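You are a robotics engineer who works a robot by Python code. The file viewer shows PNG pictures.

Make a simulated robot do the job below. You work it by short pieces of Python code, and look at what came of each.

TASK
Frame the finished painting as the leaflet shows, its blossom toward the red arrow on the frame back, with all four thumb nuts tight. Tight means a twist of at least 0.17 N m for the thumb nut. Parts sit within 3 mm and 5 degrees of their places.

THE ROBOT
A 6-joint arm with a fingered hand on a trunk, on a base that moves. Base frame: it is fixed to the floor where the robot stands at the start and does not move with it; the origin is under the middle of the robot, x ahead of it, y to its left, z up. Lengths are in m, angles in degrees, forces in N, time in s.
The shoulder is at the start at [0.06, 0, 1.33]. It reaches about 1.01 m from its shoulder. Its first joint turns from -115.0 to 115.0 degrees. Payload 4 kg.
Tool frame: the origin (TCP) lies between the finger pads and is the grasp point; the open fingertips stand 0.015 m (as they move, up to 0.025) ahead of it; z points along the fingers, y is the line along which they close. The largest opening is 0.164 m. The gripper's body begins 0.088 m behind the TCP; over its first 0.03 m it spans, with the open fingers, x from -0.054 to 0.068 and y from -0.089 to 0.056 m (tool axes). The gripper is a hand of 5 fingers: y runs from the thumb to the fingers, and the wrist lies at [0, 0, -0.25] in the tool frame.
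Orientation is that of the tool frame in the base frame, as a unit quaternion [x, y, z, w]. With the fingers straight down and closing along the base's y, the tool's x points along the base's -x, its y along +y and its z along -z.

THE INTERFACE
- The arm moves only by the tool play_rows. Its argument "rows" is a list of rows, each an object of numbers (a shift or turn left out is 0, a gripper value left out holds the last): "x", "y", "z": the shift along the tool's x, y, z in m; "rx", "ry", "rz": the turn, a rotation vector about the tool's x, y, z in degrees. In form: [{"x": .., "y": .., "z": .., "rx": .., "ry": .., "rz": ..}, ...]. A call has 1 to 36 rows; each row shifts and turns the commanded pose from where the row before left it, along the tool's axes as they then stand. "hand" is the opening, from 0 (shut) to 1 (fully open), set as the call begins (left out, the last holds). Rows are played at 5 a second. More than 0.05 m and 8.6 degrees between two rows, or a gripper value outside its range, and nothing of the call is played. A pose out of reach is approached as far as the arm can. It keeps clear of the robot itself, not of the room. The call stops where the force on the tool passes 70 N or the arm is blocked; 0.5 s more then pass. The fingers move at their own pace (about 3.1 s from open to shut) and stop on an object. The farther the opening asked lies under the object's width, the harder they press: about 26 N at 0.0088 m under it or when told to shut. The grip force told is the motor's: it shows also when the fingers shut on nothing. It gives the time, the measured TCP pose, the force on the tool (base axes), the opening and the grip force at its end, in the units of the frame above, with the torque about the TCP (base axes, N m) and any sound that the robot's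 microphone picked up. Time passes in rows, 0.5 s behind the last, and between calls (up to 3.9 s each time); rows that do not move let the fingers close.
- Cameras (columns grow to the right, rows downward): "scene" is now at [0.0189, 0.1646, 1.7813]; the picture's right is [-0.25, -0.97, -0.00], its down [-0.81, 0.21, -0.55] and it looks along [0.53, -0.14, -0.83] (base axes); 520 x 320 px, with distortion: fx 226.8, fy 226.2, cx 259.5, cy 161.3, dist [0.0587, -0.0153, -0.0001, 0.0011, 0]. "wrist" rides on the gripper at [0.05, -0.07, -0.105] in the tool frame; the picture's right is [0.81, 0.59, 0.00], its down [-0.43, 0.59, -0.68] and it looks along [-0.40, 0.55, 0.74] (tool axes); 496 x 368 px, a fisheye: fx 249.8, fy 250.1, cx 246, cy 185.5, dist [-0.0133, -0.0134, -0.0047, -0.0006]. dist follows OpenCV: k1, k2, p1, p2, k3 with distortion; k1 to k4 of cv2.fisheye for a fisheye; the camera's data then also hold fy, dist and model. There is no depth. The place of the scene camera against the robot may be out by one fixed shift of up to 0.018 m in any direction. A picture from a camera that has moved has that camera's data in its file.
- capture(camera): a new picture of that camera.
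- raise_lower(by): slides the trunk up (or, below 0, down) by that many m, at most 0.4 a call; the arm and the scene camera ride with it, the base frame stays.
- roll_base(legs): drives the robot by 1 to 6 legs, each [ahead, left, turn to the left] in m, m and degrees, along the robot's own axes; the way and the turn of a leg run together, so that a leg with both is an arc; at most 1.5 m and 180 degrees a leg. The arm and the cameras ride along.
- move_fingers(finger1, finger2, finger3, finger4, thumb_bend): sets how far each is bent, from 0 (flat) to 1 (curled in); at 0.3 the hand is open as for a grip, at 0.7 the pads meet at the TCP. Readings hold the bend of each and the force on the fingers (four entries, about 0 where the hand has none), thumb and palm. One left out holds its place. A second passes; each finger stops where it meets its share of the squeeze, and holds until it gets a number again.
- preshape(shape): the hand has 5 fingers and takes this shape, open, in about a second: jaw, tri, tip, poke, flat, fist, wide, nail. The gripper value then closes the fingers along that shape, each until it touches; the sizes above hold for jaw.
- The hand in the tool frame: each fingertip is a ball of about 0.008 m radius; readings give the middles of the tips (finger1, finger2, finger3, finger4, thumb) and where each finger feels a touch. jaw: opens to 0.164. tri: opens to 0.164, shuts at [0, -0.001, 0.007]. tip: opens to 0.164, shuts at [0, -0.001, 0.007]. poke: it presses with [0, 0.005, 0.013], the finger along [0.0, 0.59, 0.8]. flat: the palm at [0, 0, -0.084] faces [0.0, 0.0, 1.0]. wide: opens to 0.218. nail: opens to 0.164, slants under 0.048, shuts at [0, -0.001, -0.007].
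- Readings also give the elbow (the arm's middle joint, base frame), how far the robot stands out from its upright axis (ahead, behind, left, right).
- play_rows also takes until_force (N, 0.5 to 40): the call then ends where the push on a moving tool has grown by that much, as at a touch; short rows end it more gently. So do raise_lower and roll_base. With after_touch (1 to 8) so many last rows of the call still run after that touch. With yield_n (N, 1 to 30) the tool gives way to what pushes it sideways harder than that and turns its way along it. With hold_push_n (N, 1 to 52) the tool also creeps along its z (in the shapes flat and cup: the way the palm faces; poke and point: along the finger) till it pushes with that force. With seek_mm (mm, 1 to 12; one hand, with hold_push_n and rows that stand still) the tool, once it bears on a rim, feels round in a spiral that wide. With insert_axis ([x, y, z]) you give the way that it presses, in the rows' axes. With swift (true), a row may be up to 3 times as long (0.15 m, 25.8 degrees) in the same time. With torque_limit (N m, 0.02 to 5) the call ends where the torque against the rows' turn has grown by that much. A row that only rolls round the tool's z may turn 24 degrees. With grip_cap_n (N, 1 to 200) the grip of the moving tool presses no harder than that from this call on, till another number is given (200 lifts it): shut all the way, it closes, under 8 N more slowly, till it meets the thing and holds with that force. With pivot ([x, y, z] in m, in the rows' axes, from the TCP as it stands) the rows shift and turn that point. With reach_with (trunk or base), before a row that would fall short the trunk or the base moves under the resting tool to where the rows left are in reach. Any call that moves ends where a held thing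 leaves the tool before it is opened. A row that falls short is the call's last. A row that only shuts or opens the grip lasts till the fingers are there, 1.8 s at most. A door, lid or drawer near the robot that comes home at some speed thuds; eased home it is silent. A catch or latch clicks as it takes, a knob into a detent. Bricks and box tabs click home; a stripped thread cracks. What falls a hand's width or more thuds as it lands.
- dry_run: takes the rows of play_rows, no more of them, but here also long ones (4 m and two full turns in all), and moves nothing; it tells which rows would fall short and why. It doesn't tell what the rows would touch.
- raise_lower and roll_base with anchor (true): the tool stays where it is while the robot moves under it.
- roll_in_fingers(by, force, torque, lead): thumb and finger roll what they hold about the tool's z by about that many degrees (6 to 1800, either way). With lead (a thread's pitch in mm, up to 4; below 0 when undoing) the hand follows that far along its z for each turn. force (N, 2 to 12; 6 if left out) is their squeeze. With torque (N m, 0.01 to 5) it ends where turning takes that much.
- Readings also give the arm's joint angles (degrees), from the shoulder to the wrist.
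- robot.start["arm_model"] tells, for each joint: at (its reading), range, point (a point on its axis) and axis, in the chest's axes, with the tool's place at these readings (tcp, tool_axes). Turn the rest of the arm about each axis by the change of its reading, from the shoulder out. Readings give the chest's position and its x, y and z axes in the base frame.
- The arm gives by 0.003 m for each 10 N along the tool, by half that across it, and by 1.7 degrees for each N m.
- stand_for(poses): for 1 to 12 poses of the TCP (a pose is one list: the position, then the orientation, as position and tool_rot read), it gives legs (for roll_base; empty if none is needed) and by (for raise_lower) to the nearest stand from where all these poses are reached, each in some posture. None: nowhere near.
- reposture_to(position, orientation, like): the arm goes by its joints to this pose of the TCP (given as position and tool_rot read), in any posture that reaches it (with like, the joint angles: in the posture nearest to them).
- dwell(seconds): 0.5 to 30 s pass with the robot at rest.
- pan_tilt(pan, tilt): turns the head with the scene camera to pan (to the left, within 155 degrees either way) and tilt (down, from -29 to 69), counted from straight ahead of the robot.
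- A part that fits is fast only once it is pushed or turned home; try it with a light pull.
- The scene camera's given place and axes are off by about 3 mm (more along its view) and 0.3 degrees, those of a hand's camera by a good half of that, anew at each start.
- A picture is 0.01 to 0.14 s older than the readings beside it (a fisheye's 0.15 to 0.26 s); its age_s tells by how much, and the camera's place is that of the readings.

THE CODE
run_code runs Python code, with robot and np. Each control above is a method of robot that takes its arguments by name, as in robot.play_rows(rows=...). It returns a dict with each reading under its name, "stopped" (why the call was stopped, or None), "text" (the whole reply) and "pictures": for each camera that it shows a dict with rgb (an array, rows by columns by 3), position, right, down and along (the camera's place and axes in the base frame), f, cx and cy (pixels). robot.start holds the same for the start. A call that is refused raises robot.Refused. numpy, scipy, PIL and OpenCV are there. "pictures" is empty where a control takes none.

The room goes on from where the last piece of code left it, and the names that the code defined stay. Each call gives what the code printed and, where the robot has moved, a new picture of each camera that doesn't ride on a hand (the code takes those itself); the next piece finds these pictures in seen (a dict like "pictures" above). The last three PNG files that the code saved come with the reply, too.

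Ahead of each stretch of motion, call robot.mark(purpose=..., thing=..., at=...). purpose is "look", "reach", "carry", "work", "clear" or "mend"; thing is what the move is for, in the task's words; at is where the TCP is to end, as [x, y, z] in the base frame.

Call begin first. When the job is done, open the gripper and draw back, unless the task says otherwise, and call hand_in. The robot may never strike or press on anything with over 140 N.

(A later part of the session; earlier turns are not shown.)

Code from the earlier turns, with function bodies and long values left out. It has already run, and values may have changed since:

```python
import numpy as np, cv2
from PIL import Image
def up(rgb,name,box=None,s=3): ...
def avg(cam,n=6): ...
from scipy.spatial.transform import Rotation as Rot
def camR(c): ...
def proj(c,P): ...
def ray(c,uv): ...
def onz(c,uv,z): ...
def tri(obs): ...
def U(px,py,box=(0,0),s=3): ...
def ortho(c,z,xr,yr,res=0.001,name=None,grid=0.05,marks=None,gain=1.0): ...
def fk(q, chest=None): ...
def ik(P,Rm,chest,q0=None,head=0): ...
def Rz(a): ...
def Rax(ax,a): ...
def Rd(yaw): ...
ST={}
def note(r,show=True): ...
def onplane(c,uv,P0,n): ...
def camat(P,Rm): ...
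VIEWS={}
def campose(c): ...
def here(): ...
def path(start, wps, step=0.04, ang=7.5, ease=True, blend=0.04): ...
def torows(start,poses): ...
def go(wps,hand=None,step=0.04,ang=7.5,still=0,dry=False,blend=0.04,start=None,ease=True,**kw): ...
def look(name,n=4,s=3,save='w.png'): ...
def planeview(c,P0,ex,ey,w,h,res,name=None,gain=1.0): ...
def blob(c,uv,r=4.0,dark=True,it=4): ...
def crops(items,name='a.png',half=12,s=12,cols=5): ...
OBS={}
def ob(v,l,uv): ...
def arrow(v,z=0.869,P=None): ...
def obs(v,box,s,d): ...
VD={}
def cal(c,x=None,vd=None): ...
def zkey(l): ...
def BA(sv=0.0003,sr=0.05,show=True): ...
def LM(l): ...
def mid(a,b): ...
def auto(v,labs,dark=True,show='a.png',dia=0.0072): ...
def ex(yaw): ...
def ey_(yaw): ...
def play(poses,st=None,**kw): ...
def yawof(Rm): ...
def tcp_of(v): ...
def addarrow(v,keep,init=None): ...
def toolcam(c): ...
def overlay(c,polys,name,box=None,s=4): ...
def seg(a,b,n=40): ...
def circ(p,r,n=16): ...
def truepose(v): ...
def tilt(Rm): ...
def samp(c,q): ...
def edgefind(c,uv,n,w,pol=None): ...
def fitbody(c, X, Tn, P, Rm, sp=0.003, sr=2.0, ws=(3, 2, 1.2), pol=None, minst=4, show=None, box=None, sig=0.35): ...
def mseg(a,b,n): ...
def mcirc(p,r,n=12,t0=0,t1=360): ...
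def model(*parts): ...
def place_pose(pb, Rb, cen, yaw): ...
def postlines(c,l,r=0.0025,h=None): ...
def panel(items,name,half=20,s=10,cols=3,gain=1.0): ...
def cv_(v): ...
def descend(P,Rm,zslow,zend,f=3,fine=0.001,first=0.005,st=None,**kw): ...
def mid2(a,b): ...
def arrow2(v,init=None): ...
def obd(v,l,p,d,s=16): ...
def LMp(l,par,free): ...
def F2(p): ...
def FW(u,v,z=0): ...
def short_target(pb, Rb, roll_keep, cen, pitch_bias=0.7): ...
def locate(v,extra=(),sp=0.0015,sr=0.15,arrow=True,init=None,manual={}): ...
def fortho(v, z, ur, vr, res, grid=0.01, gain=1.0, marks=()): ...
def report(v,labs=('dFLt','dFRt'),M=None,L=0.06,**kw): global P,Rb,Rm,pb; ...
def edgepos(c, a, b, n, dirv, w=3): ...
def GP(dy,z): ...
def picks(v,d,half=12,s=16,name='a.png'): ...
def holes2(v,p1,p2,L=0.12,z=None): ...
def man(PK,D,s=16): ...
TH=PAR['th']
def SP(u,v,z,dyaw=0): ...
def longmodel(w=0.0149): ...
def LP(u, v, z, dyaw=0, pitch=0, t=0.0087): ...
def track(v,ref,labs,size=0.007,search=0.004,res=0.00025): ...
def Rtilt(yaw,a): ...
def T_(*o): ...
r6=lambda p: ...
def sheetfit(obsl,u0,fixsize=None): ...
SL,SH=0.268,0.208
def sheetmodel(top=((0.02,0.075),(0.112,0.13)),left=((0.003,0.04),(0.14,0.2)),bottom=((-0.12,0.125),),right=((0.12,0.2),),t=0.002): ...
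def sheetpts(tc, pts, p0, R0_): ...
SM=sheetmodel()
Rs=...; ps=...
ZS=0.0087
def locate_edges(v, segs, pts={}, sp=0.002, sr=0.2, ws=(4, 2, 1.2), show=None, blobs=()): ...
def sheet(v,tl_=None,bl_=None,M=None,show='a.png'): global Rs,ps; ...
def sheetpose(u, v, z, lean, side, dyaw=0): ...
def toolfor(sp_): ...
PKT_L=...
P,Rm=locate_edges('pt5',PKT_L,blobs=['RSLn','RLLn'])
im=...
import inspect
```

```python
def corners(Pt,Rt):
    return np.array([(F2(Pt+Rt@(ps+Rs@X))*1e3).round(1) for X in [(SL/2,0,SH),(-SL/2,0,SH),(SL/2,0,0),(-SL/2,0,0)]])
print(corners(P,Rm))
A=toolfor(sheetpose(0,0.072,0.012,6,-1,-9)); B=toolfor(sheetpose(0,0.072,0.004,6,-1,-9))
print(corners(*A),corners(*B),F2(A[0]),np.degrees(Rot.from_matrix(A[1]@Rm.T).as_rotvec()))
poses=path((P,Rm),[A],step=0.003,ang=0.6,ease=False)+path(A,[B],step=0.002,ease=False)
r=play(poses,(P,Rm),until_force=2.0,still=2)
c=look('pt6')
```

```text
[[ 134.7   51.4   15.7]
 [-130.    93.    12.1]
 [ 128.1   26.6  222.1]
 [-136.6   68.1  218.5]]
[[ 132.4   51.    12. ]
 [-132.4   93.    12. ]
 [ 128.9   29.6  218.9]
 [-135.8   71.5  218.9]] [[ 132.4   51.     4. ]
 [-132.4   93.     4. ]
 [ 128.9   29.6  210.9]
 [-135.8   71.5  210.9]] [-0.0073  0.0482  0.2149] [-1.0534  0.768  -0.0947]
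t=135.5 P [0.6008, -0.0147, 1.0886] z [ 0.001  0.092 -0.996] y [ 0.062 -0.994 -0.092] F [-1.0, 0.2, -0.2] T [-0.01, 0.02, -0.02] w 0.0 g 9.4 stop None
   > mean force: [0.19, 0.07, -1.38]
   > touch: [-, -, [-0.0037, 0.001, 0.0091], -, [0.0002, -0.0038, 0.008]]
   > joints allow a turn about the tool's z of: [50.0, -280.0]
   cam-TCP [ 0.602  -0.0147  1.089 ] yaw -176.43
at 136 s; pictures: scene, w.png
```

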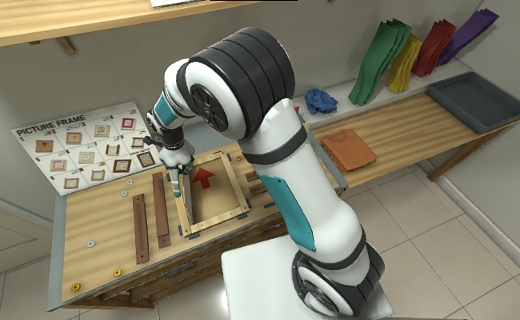

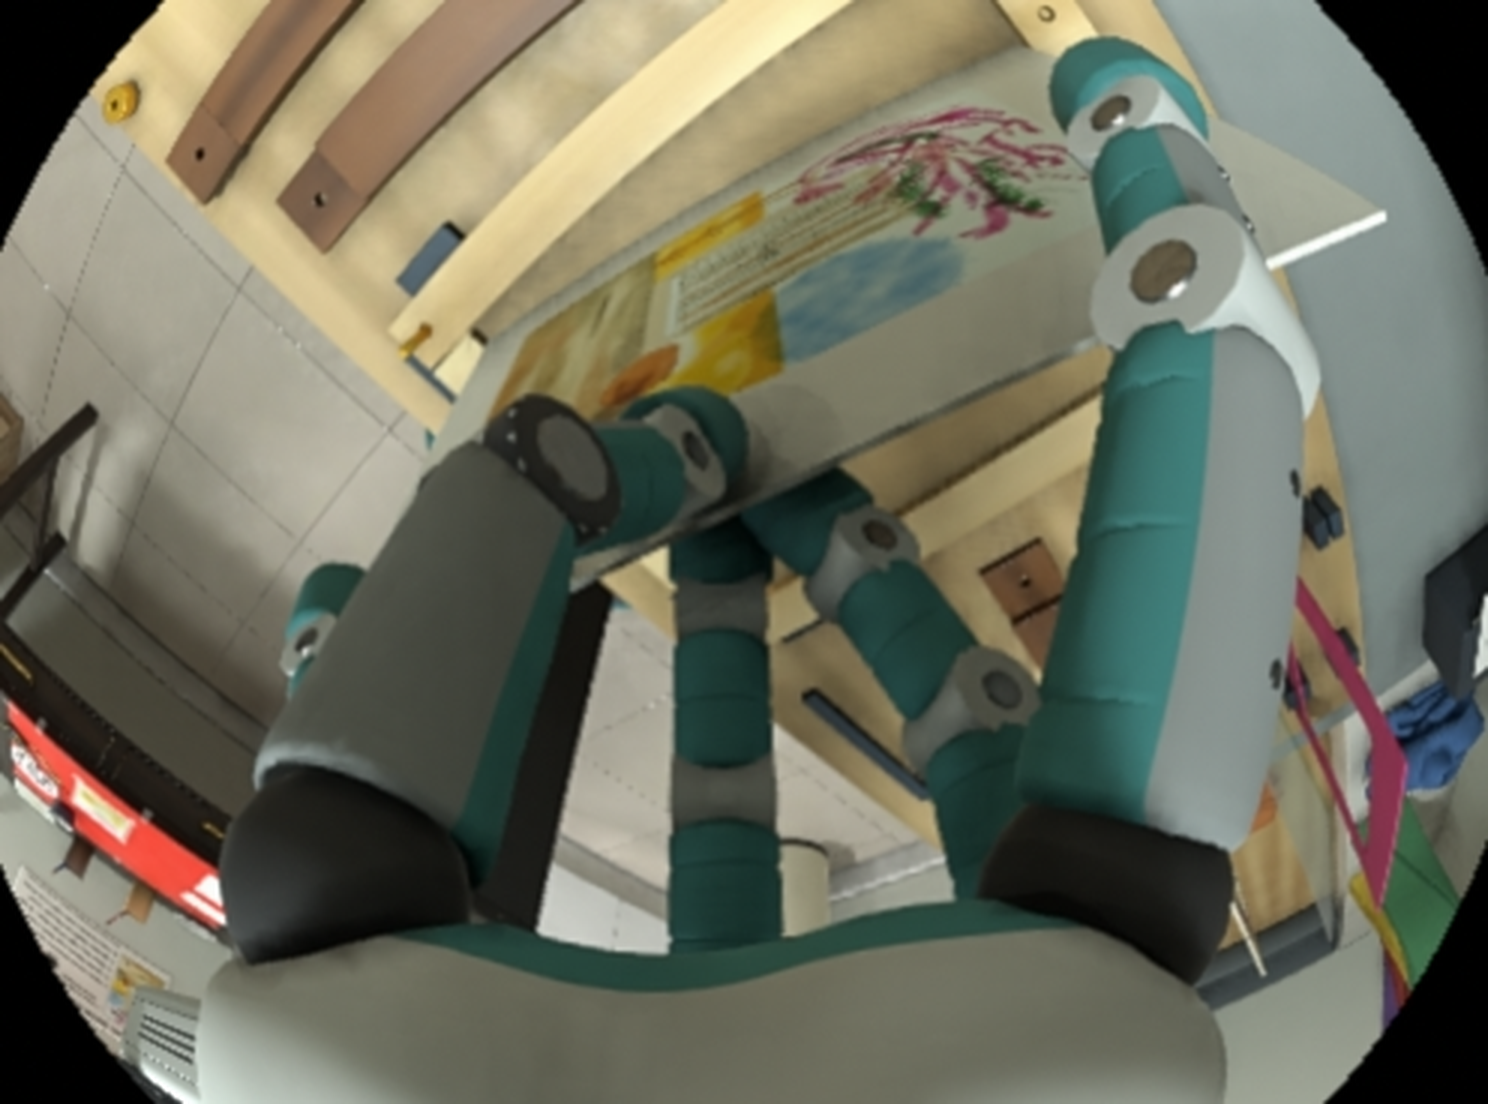

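```python
print([k for k in OBS if k[0]=='pt5'], VD['pt5'])
VD['pt6']=VD['pt5'].copy()
P,Rm=locate_edges('pt6',PKT_L,show='a.png',blobs=('RSLn','RLLn'))
sheet('pt6',(1383,214),None) if False else sheet('pt6',show='b.png')
```

```text
[] [-0.0006  0.0006 -0.001  -0.0005 -0.0003 -0.0009]
pt6 n 50/51 med 0.15 px {'RSLn': [-0.0, 0.0], 'RLLn': [0.8, -0.2]} vd [-0.5  0.5 -0.5] [-0.08 -0.06 -0.02] sd [1.04 0.79 0.46]
  pose [-0.0073  0.0488  0.2059] yaw-TH -184.71 tilt [ 5.06 -0.06]
fit n=70/74 med|e| 0.19 px; P [ 0.0024 -0.0046 -0.003 ] rot [-0.25  0.57  0.3 ] sd mm [0.88 0.49 0.57] deg [0.12 0.19 0.12]
  in hand [ 0.0024 -0.0046 -0.003 ] [0.64 1.01 4.47]
   bottom +x [134.5  51.3   4.6]
   bottom -x [-130.    94.5    0.1]
   top +x [127.7  31.4 211.6]
   top -x [-136.8   74.5  207.1]
at 136 s; pictures: a.png, b.png
```

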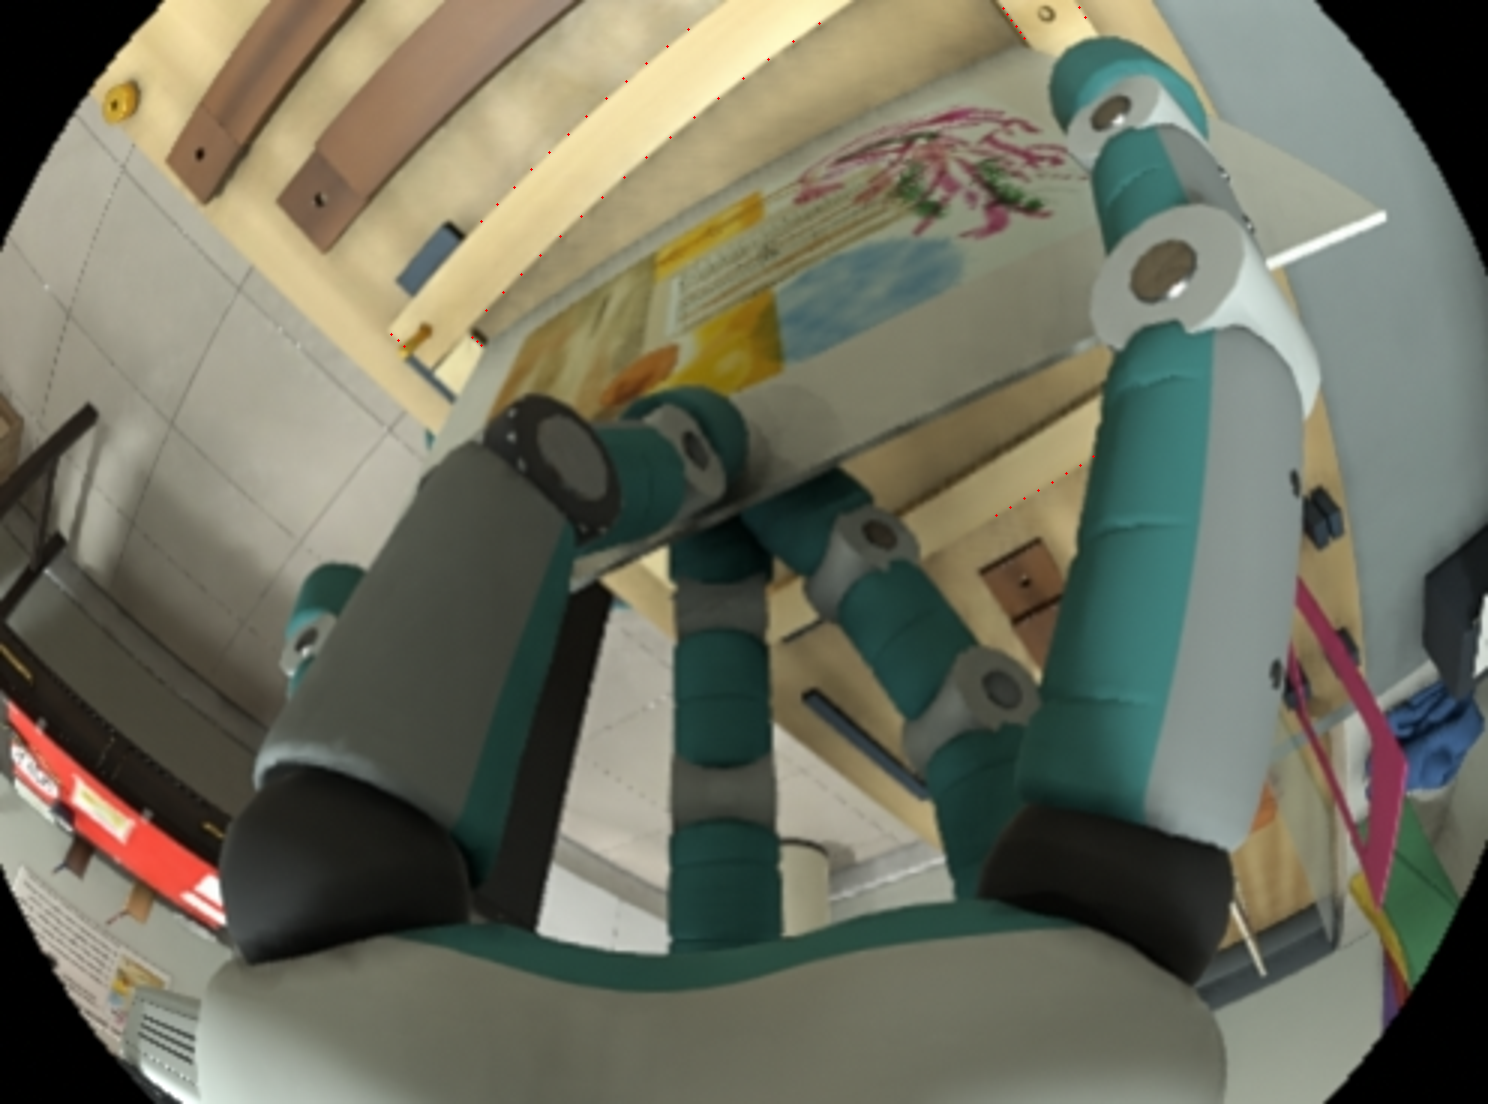

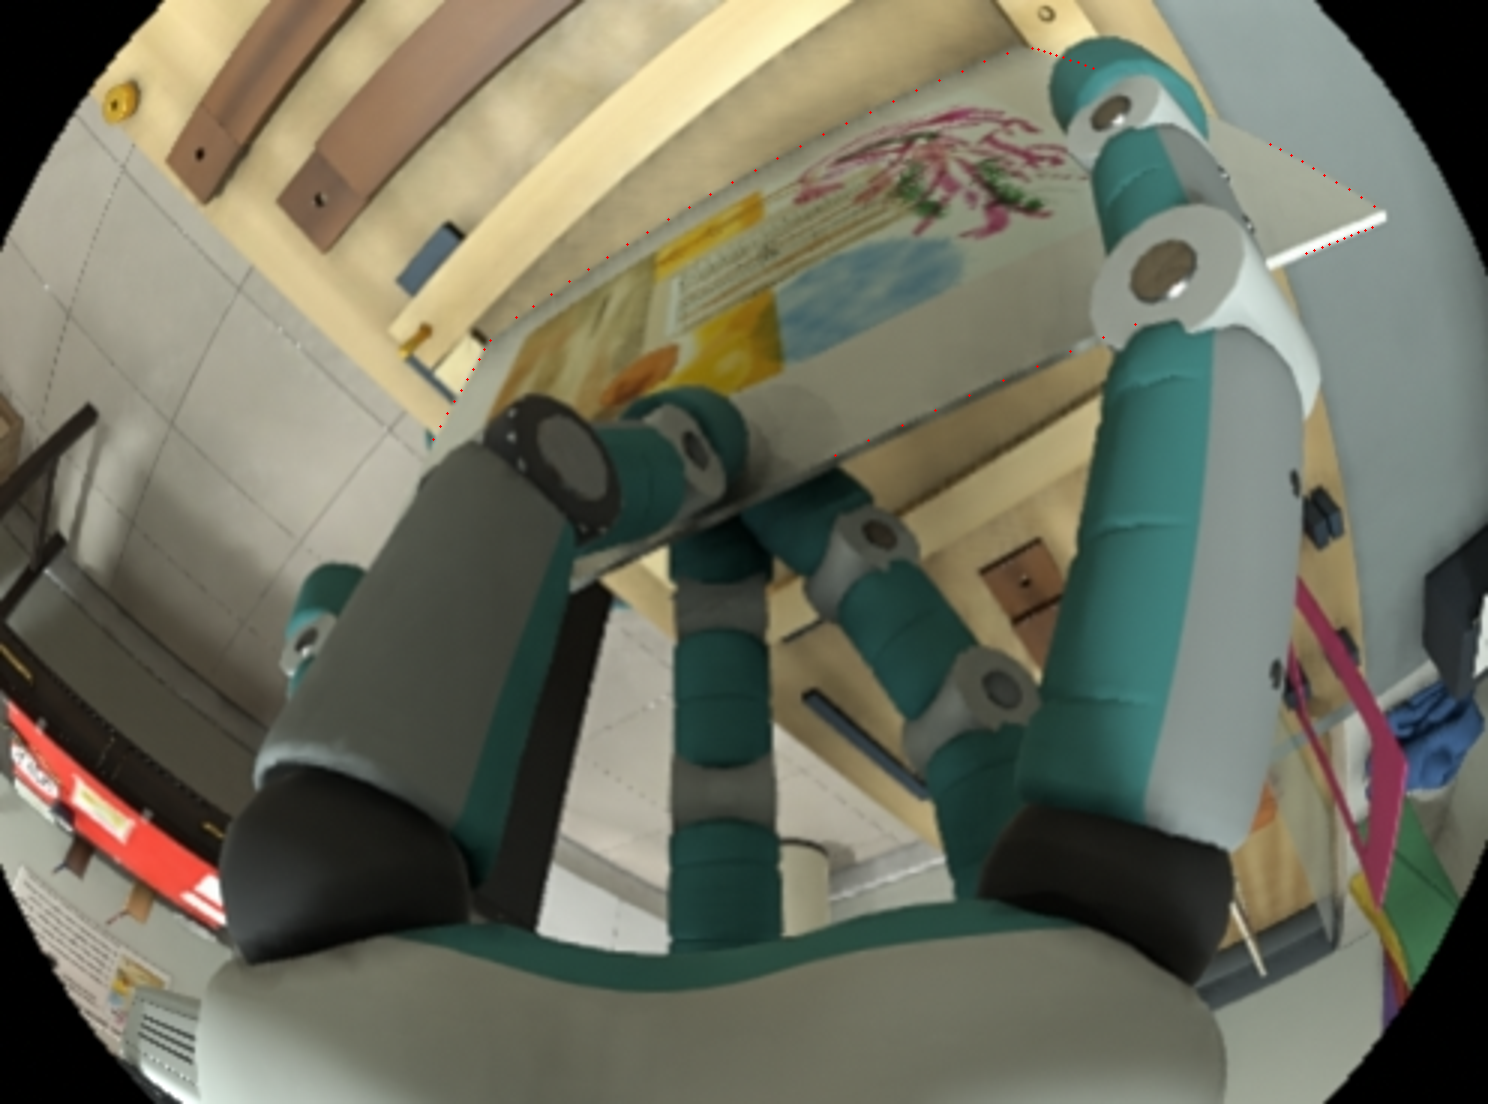

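```python
def relevel(pin=np.array([-0.002,-0.001,0.0085]),ry=0.0,rx=None):
    global ps,Rs
    loc=Rs.T@(pin-ps); rv=np.degrees(Rot.from_matrix(Rs).as_rotvec()); rv[1]=ry
    if rx is not None: rv[0]=rx
    Rs=Rot.from_rotvec(np.radians(rv)).as_matrix(); ps=pin-Rs@loc; print('pinch in sheet',loc.round(4),'ps',ps.round(4))
relevel()
A=toolfor(sheetpose(0,0.092,0.003,8,-1,-2)); B=toolfor(sheetpose(0,0.1025,0.0025,10,-1,0))
print(corners(P,Rm),corners(*A),corners(*B),F2(A[0]),F2(B[0]))
r=go([A,B],start=(P,Rm),step=0.004,ang=1.3,still=2,until_force=2.5,blend=0.004)
c=look('pt7'); VD['pt7']=VD['pt6'].copy()
P,Rm=locate_edges('pt7',PKT_L,show=None,blobs=('RSLn','RLLn'))
sheet('pt7',show='b.png')
```

```text
pinch in sheet [-0.0043  0.0041  0.0113] ps [ 0.0026 -0.0046 -0.0029]
[[ 131.1   52.     2.2]
 [-133.5   94.7    2.4]
 [ 127.9   31.6  209.1]
 [-136.6   74.2  209.3]] [[ 133.9   87.3    3. ]
 [-133.9   96.7    3. ]
 [ 132.9   58.4  209. ]
 [-134.9   67.7  209. ]] [[ 134.   102.5    2.5]
 [-134.   102.5    2.5]
 [ 134.    66.4  207.3]
 [-134.    66.4  207.3]] [-0.0034  0.0588  0.2055] [-0.0023  0.0621  0.2037]
t=138.1 P [0.605, -0.0016, 1.0863] z [-0.02   0.164 -0.986] y [ 0.22  -0.962 -0.165] F [0.1, -0.1, -0.7] T [-0.03, 0.04, 0.0] w 0.0 g 9.7 stop None
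   > mean force: [0.26, 0.02, -0.99]
   > touch: [-, -, [-0.0024, 0.0011, 0.0081], -, [-0.0001, -0.0038, 0.007]]
   > joints allow a turn about the tool's z of: [70.0, -270.0]
   cam-TCP [ 0.6045 -0.0015  1.0879] err mm [-0.1 -1.1  1.6] deg [0.08 0.11 0.06]
pt7 n 51/51 med 0.23 px {'RSLn': [0.1, 0.0], 'RLLn': [0.9, 0.0]} vd [ 1.   1.1 -0.2] [ 0.08 -0.08  0.16] sd [1.12 0.82 0.51]
  pose [-0.0011  0.062   0.2049] yaw-TH -175.38 tilt [9.42 1.38]
fit n=72/74 med|e| 0.21 px; P [ 0.004  -0.0011  0.0028] rot [ 1.03  1.98 -0.14] sd mm [0.85 0.54 0.64] deg [0.12 0.2  0.1 ]
  in hand [ 0.004  -0.0011  0.0028] [1.74 1.94 4.32]
   bottom +x [143.4 104.8   3. ]
   bottom -x [-124.5  104.7   -5.8]
   top +x [136.7  63.9 206.8]
   top -x [-131.2   63.8  198. ]
at 138 s; pictures: scene, w.png, b.png
```

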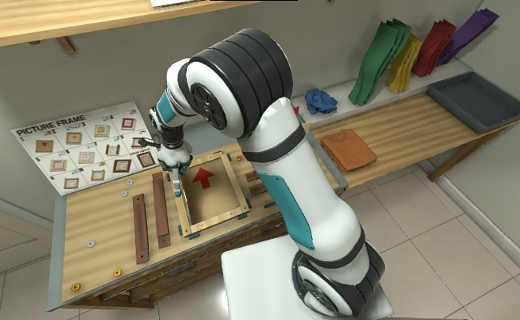

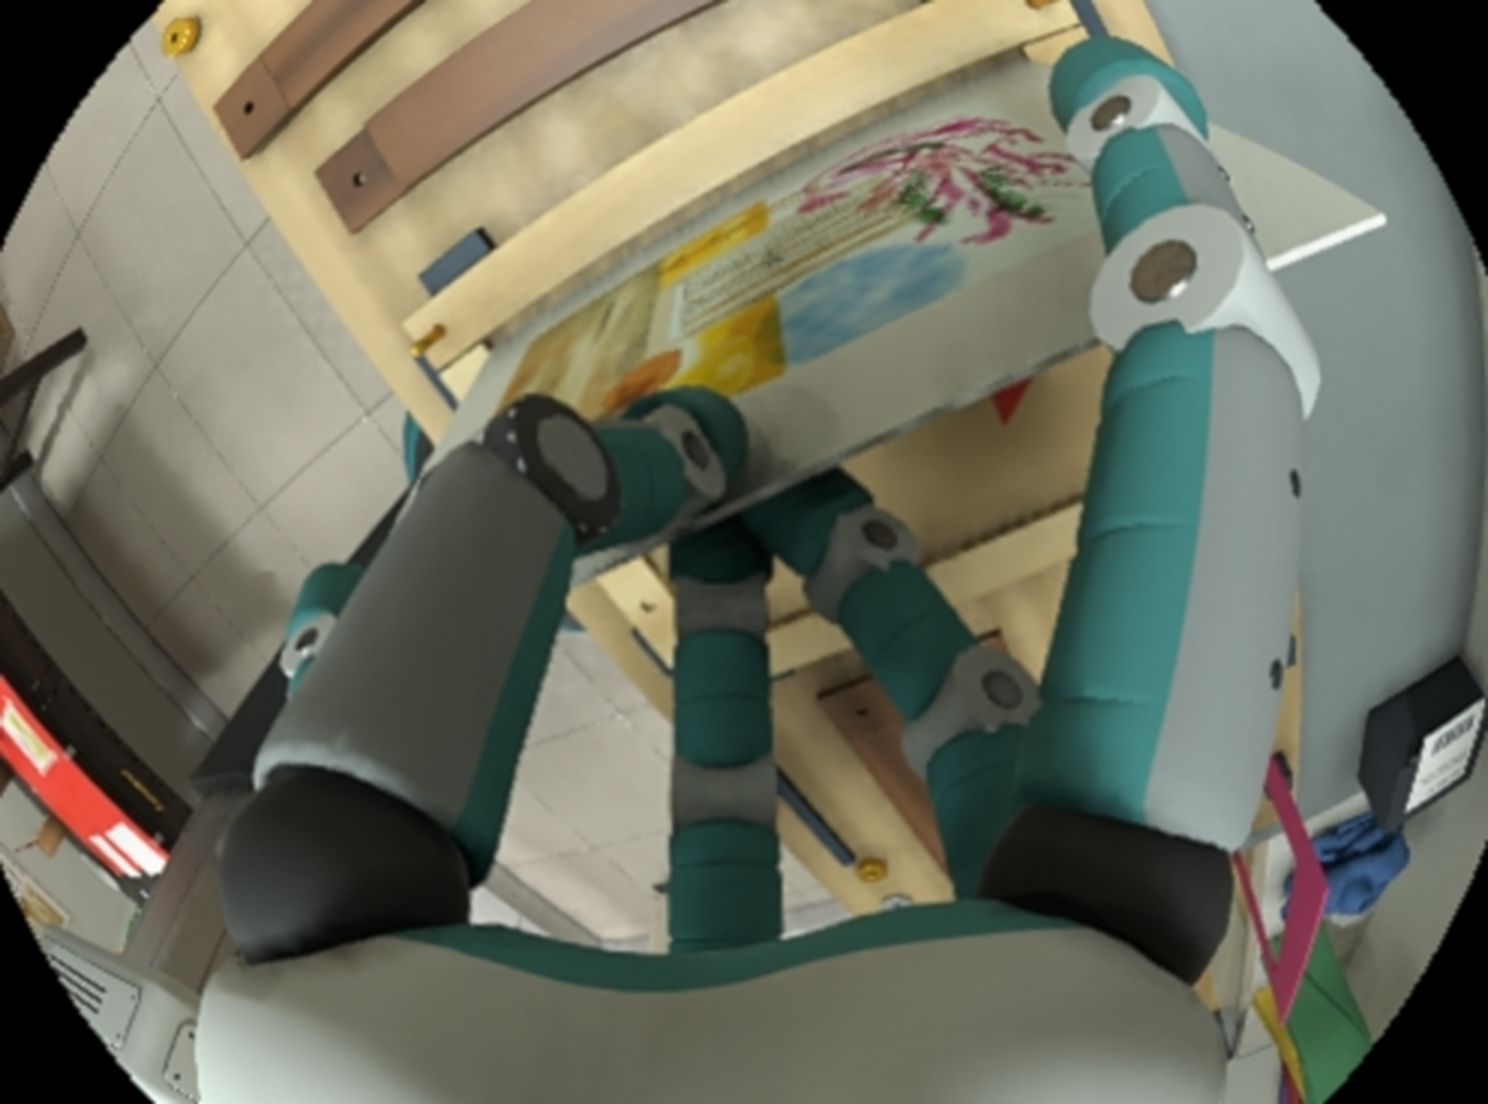

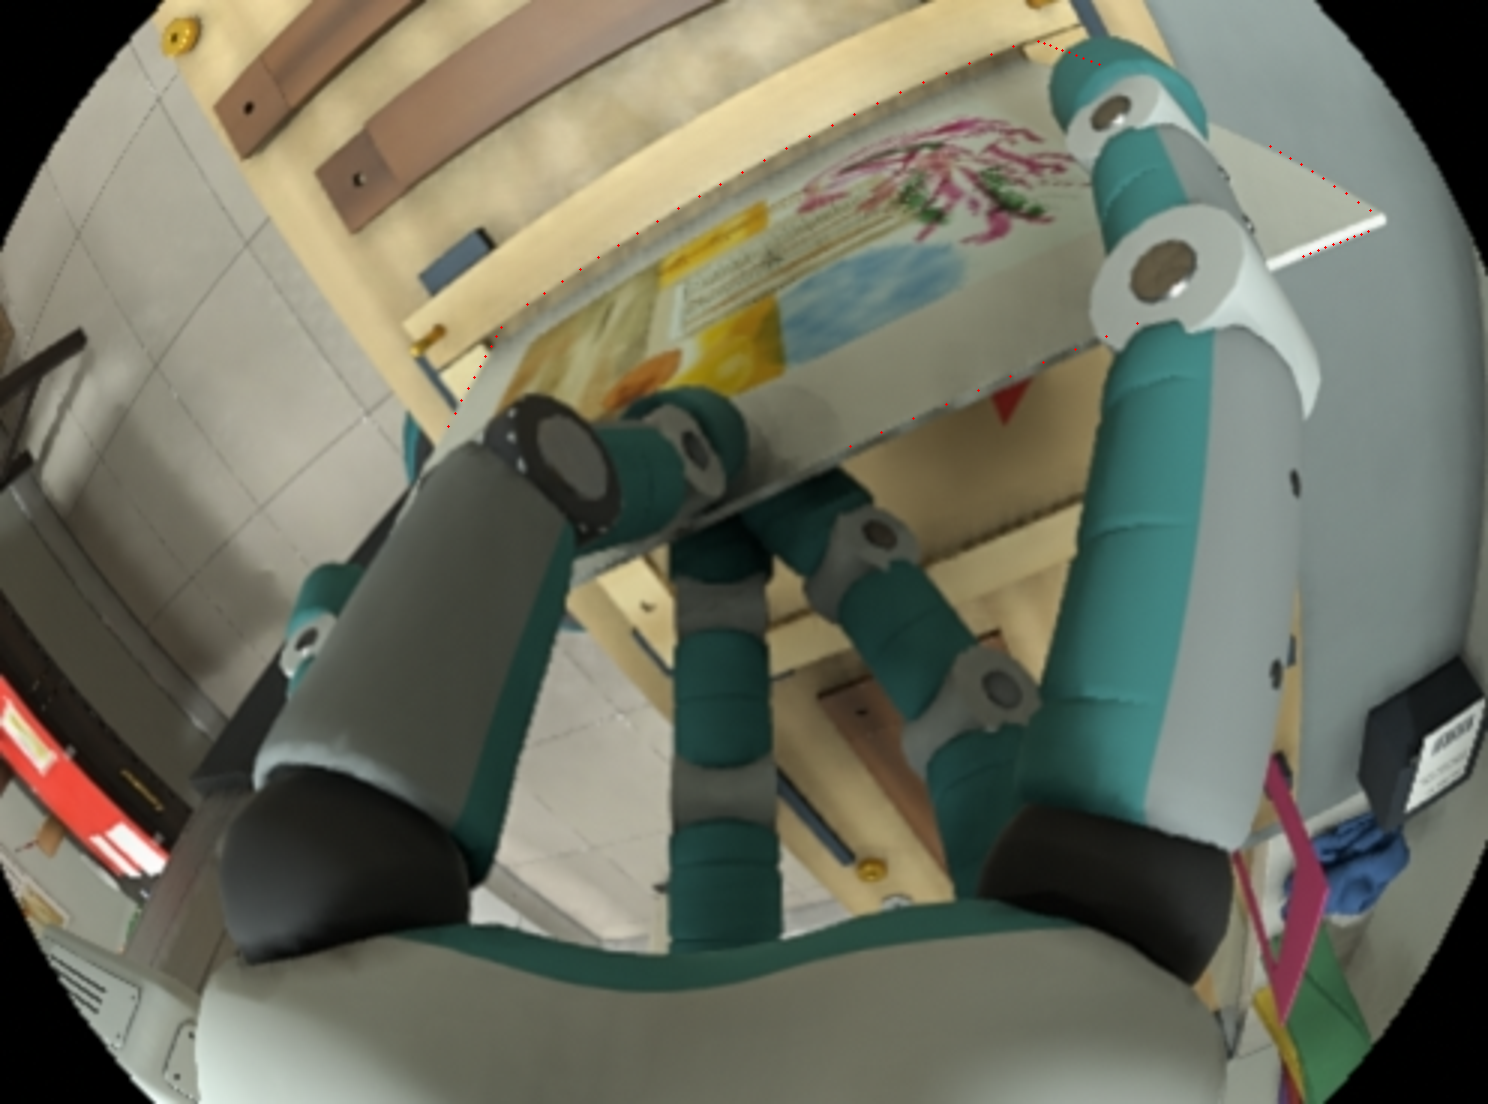

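```python
c=VIEWS['pt7']
up(c['rgb'],'a.png',(300,0,380,50),14)
up(c['rgb'],'c.png',(130,85,210,145),14)
ps=np.array([0.0026,-0.0046,-0.0029]); Rs=Rot.from_rotvec(np.radians([0.64,0,4.47])).as_matrix()
tc=toolcam(c)
ps,Rs=sheetpts(tc,[(U(1383,216),(SL/2,0,0)),(U(1026,59),(SL/2,0,SH))],ps,Rs)
ps,Rs=fitbody(tc,*SM,ps,Rs,sp=0.002,sr=3,ws=(1.5,1.2),show='b.png')
print(ps,np.degrees(Rot.from_matrix(Rs).as_rotvec()),corners(P,Rm))
```

```text
fit n=69/74 med|e| 0.26 px; P [ 0.0024 -0.0052 -0.0033] rot [-0.44  0.66 -0.33] sd mm [1.03 0.58 0.68] deg [0.14 0.21 0.14]
[ 0.0024 -0.0052 -0.0033] [-0.8898  0.89    4.9001] [[ 138.1   97.3    5.5]
 [-129.9   99.     1.4]
 [ 134.8   66.   211.1]
 [-133.2   67.7  207. ]]
at 138 s; pictures: a.png, c.png, b.png
```

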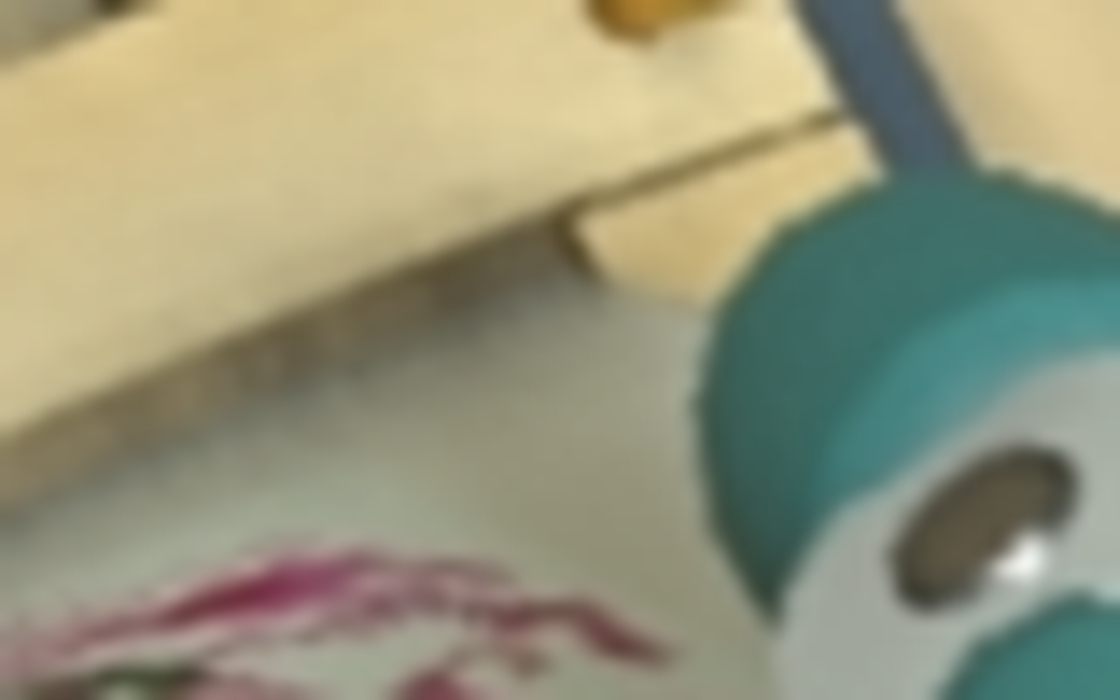

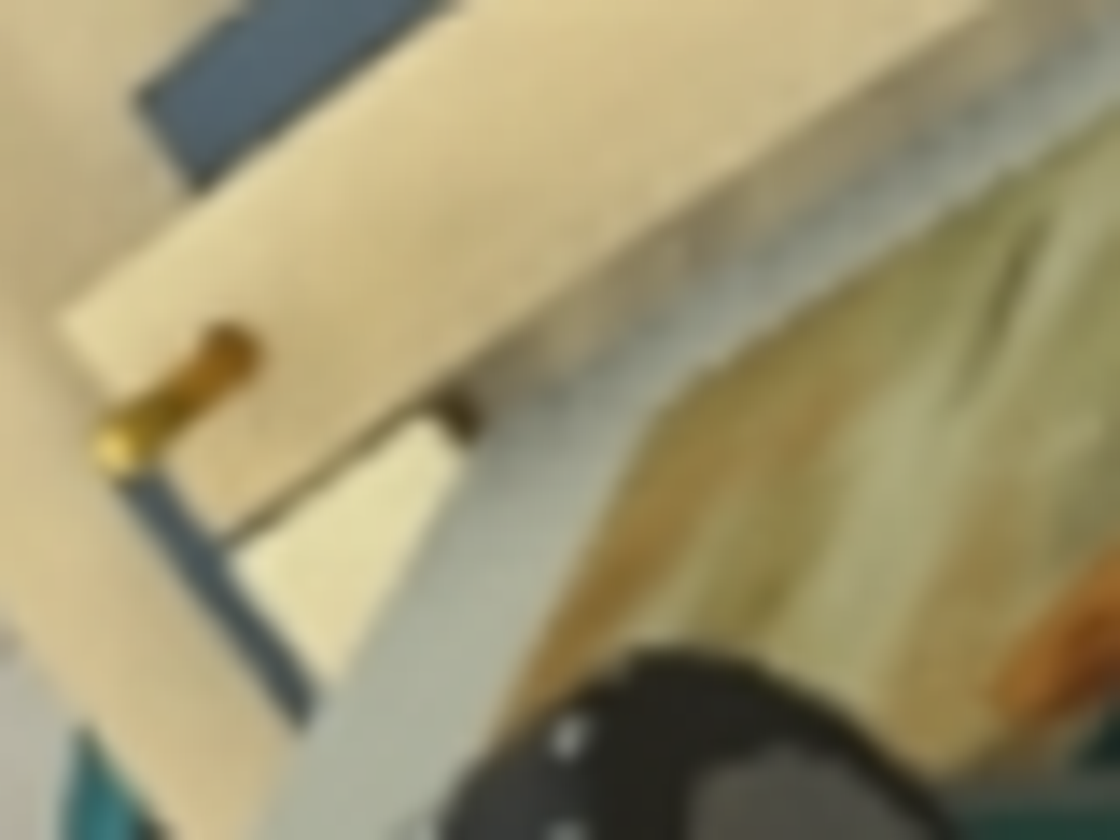

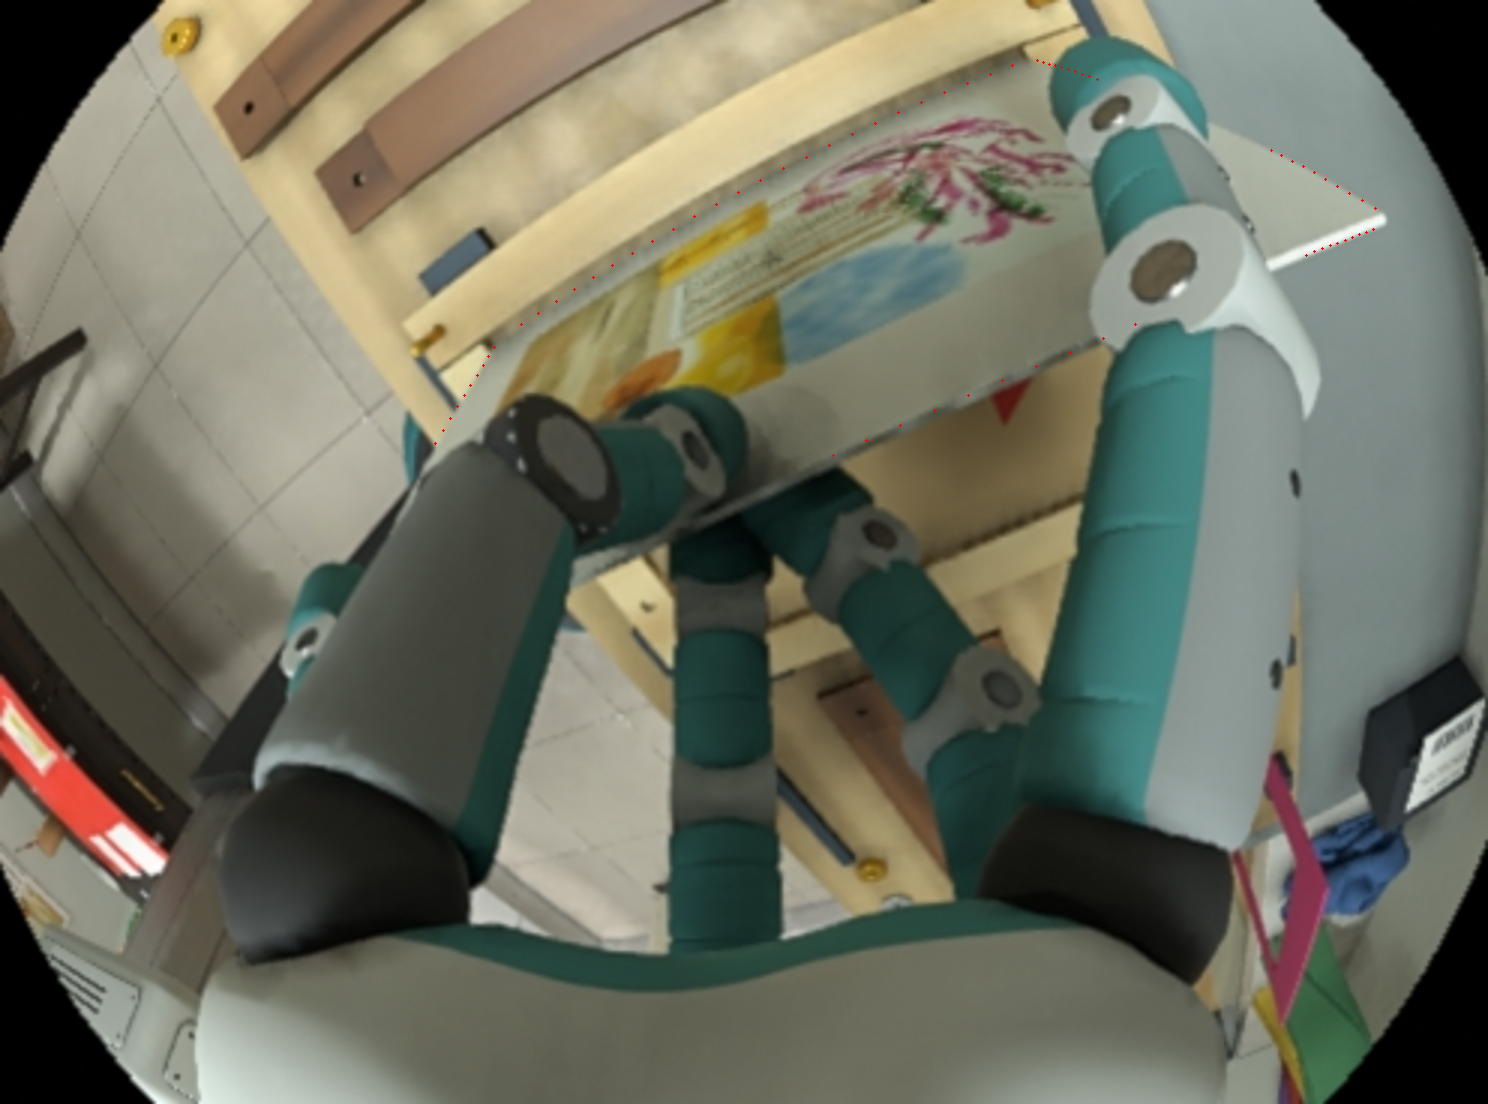

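```python
cc=cv_('pt7'); Z0=FW(0,0,0)[2]
for n,(px,py,box) in {'far corner':(562,266,(300,0)),'far strip top corner':(574,217,(300,0)),'near corner':(497,408,(130,85)),'near strip top corner':(428,415,(130,85))}.items():
    uv=U(px,py,box,14)
    print(n,[ (F2(onz(cc,uv,Z0+z))*1e3).round(1).tolist() for z in (0,0.004,0.0087)])
print(F2(cc['position']))
```

```text
far corner [[135.7, 99.3, 0.0], [134.6, 99.5, 4.0], [133.2, 99.8, 8.7]]
far strip top corner [[139.1, 103.2, 0.0], [137.9, 103.3, 4.0], [136.5, 103.5, 8.7]]
near corner [[-132.8, 98.7, 0.0], [-130.6, 98.9, 4.0], [-128.0, 99.1, 8.7]]
near strip top corner [[-139.8, 102.3, 0.0], [-137.5, 102.5, 4.0], [-134.8, 102.7, 8.7]]
[0.0438 0.1156 0.3204]
at 138 s; pictures: none, as the robot has not moved
```

```python
pin=np.array([-0.002,-0.001,0.0085])
print('pinch',F2(P+Rm@pin),'in sheet',Rs.T@(pin-ps))
top=P+Rm@ps; print('top centre',F2(top))
def handR(side,tl,dy=0.0): return Rd(TH+(-180 if side<0 else 0))@Rax([1,0,0],tl)@Rz(-dy)
def arcpt(side,alpha,rad,off=0.0,z0=0.0,u=0.0):
    # point at distance rad along the sheet from the bottom edge, off toward the sheet's back; alpha from the horizontal
    a=np.radians(alpha); d=np.array([side*np.cos(a),np.sin(a)]); nb=np.array([side*np.sin(a),-np.cos(a)])
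    p=np.array([-side*0.105,z0+0.002*np.cos(a)])+rad*d+off*nb
    return FW(u,p[0],p[1])
loc=Rs.T@(pin-ps)
for al,tl in [(80,9.5),(75,14),(70,18.5),(65,23),(60,27)]:
    Rt=handR(-1,tl,4.6); Pt=arcpt(-1,al,SH-loc[2],loc[1],u=-0.004)-Rt@pin
    print(al,F2(Pt).round(4),np.degrees(Rot.from_matrix(Rt@Rm.T).as_rotvec()).round(1),ik(Pt,Rt,np.array(ST['chest position']),ST['joint angles'])[:2])
print(F2(P))
```

```text
pinch [-0.0032  0.0642  0.1967] in sheet [-0.0042  0.0044  0.0118]
top centre [0.0008 0.0668 0.2091]
80 [-0.0019  0.0643  0.2011] [-0.  -0.  -0.1] (array([-32.3,  34.3,   0. , 102.6,  13.6,  40. ,  99.2]), np.True_)
75 [-0.0019  0.0471  0.197 ] [ 4.4  0.6 -0.1] (array([-28.6,  33.6,   0. , 105.5,  21.6,  38. ,  89. ]), np.True_)
70 [-0.0019  0.0302  0.1914] [ 8.9  1.3 -0.1] (array([-24.9,  33.5,   0. , 107.7,  30.2,  37.2,  78. ]), np.True_)
65 [-0.0019  0.014   0.1843] [13.3  1.9 -0.1] (array([-21.1,  34.2,   0. , 109.4,  38.7,  37.6,  66.9]), np.True_)
60 [-0.0019 -0.0016  0.1759] [17.3  2.5 -0.1] (array([-17.6,  35.5,   0. , 110.3,  45.6,  38.9,  57.4]), np.True_)
[-0.0011  0.062   0.2049]
at 138 s; pictures: none, as the robot has not moved
```

```python
wps=[]
for al,tl in [(79,10.5),(75,14),(70,18.5),(65,22.5),(60,26)]:
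    Rt=handR(-1,tl,4.6); wps.append((arcpt(-1,al,SH-loc[2],loc[1],u=-0.0042)-Rt@pin,Rt))
r=go(wps,start=(P,Rm),step=0.006,ang=2,still=2,until_force=5,blend=0.003)
c=look('pt8')
```

```text
t=141.4 P [0.6108, -0.0509, 1.0652] z [-0.06   0.393 -0.917] y [ 0.209 -0.894 -0.397] F [-0.4, -1.2, -0.2] T [-0.05, -0.02, 0.02] w 0.0 g 9.1 stop stopped in row 12: the force on the tool changed by as much as was asked; the commanded pose now lies on the row's line, as far along as the tool got
   > touch: [-, -, [-0.0031, 0.0006, 0.009], -, [0.0, -0.0039, 0.0083]]
   > joints allow a turn about the tool's z of: [100.0, -240.0]
   > stopped in row 12: the force on the tool changed by as much as was asked; the commanded pose now lies on the row's line, as far along as the tool got
   cam-TCP [ 0.6111 -0.0507  1.0671] err mm [-2.8 12.6  8.5] deg [-2.76 -0.27 -0.05]
at 141 s; pictures: scene, w.png
```

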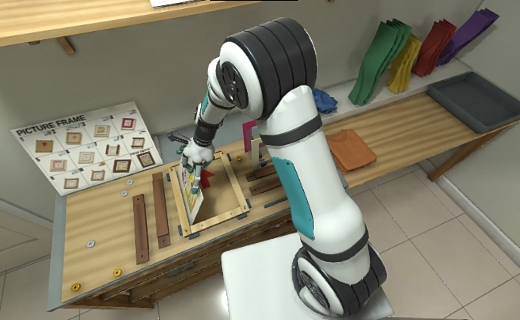

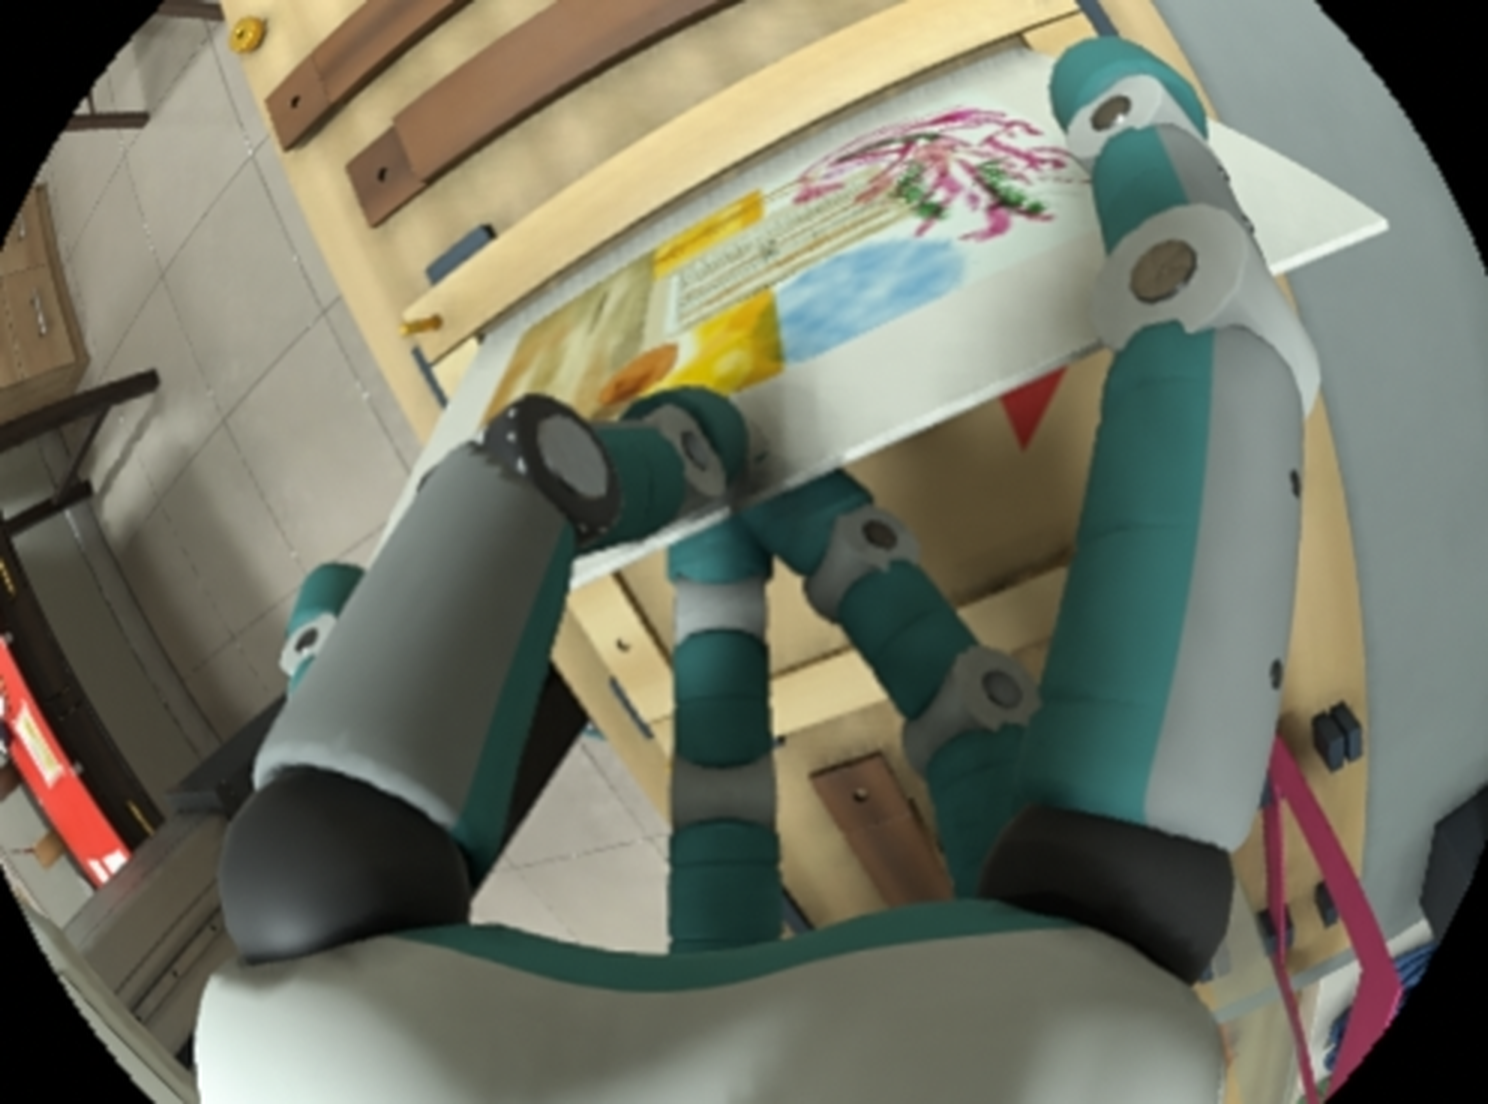

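```python
VD['pt8']=VD['pt7'].copy()
PK8=[((-0.12,0.135,ZS),(0.09,0.135,ZS),16),((-0.12,0.105,ZS),(0.12,0.105,ZS),16),((-0.135,0.0,ZS),(-0.135,-0.09,ZS),8),((-0.165,-0.03,ZS),(-0.165,-0.12,ZS),6),((-0.165,0.132,ZS),(-0.165,0.11,ZS),3),((0.165,0.13,ZS),(0.165,0.11,ZS),3),((-0.08,-0.135,ZS),(-0.04,-0.135,ZS),6)]
P,Rm=locate_edges('pt8',PK8,show='a.png',blobs=('RSLn','RLLn'))
tc=toolcam(VIEWS['pt8'])
ps,Rs=sheetpts(tc,[(U(1388,222),(SL/2,0,0)),(U(1020,50),(SL/2,0,SH))],ps,Rs)
ps,Rs=fitbody(tc,*SM,ps,Rs,sp=0.002,sr=3,ws=(1.5,1.2),show='b.png')
print(ps,np.degrees(Rot.from_matrix(Rs).as_rotvec()),corners(P,Rm))
def polar(p,side):
    q=F2(p); d=np.array([side*(q[1]+side*0.105),q[2]]); return round(np.linalg.norm(d)*1e3,1),round(np.degrees(np.arctan2(d[1],d[0])),1)
print('pinch',polar(P+Rm@pin,-1),'top',polar(P+Rm@ps,-1),[polar(P+Rm@np.array(t),-1) for t in ST['fingertips']],ST['fingertips'])
print(robot.dwell(seconds=0.5)['text'][:0]) if False else None
```

```text
pt8 n 55/58 med 0.18 px {'RSLn': [0.0, -0.1], 'RLLn': [0.5, 0.0]} vd [-0.8  1.1 -1.3] [ 0.04 -0.08  0.01] sd [1.07 0.82 0.62]
  pose [-0.0035  0.0127  0.1832] yaw-TH -175.81 tilt [23.02  3.29]
fit n=69/74 med|e| 0.25 px; P [ 0.0075 -0.0036 -0.0045] rot [ 1.19 -1.12  0.06] sd mm [1.07 0.57 0.65] deg [0.14 0.22 0.15]
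[ 0.0075 -0.0036 -0.0045] [ 2.3986 -1.4618  6.3615] [[ 132.   102.4   -3.6]
 [-135.8  107.     6.6]
 [ 137.5   12.4  183.9]
 [-130.2   17.1  194.1]]
pinch (np.float64(196.6), np.float64(63.4)) top (np.float64(209.4), np.float64(64.5)) [(np.float64(200.9), np.float64(73.4)), (np.float64(199.7), np.float64(61.8)), (np.float64(197.1), np.float64(61.9)), (np.float64(200.5), np.float64(69.4)), (np.float64(198.0), np.float64(65.8))] [[0.0893, -0.0286, 0.0051], [0.006, 0.0051, 0.0057], [-0.0054, 0.0039, 0.0083], [-0.0886, -0.029, 0.0045], [0.0008, -0.0093, 0.0067]]
at 141 s; pictures: a.png, b.png
```

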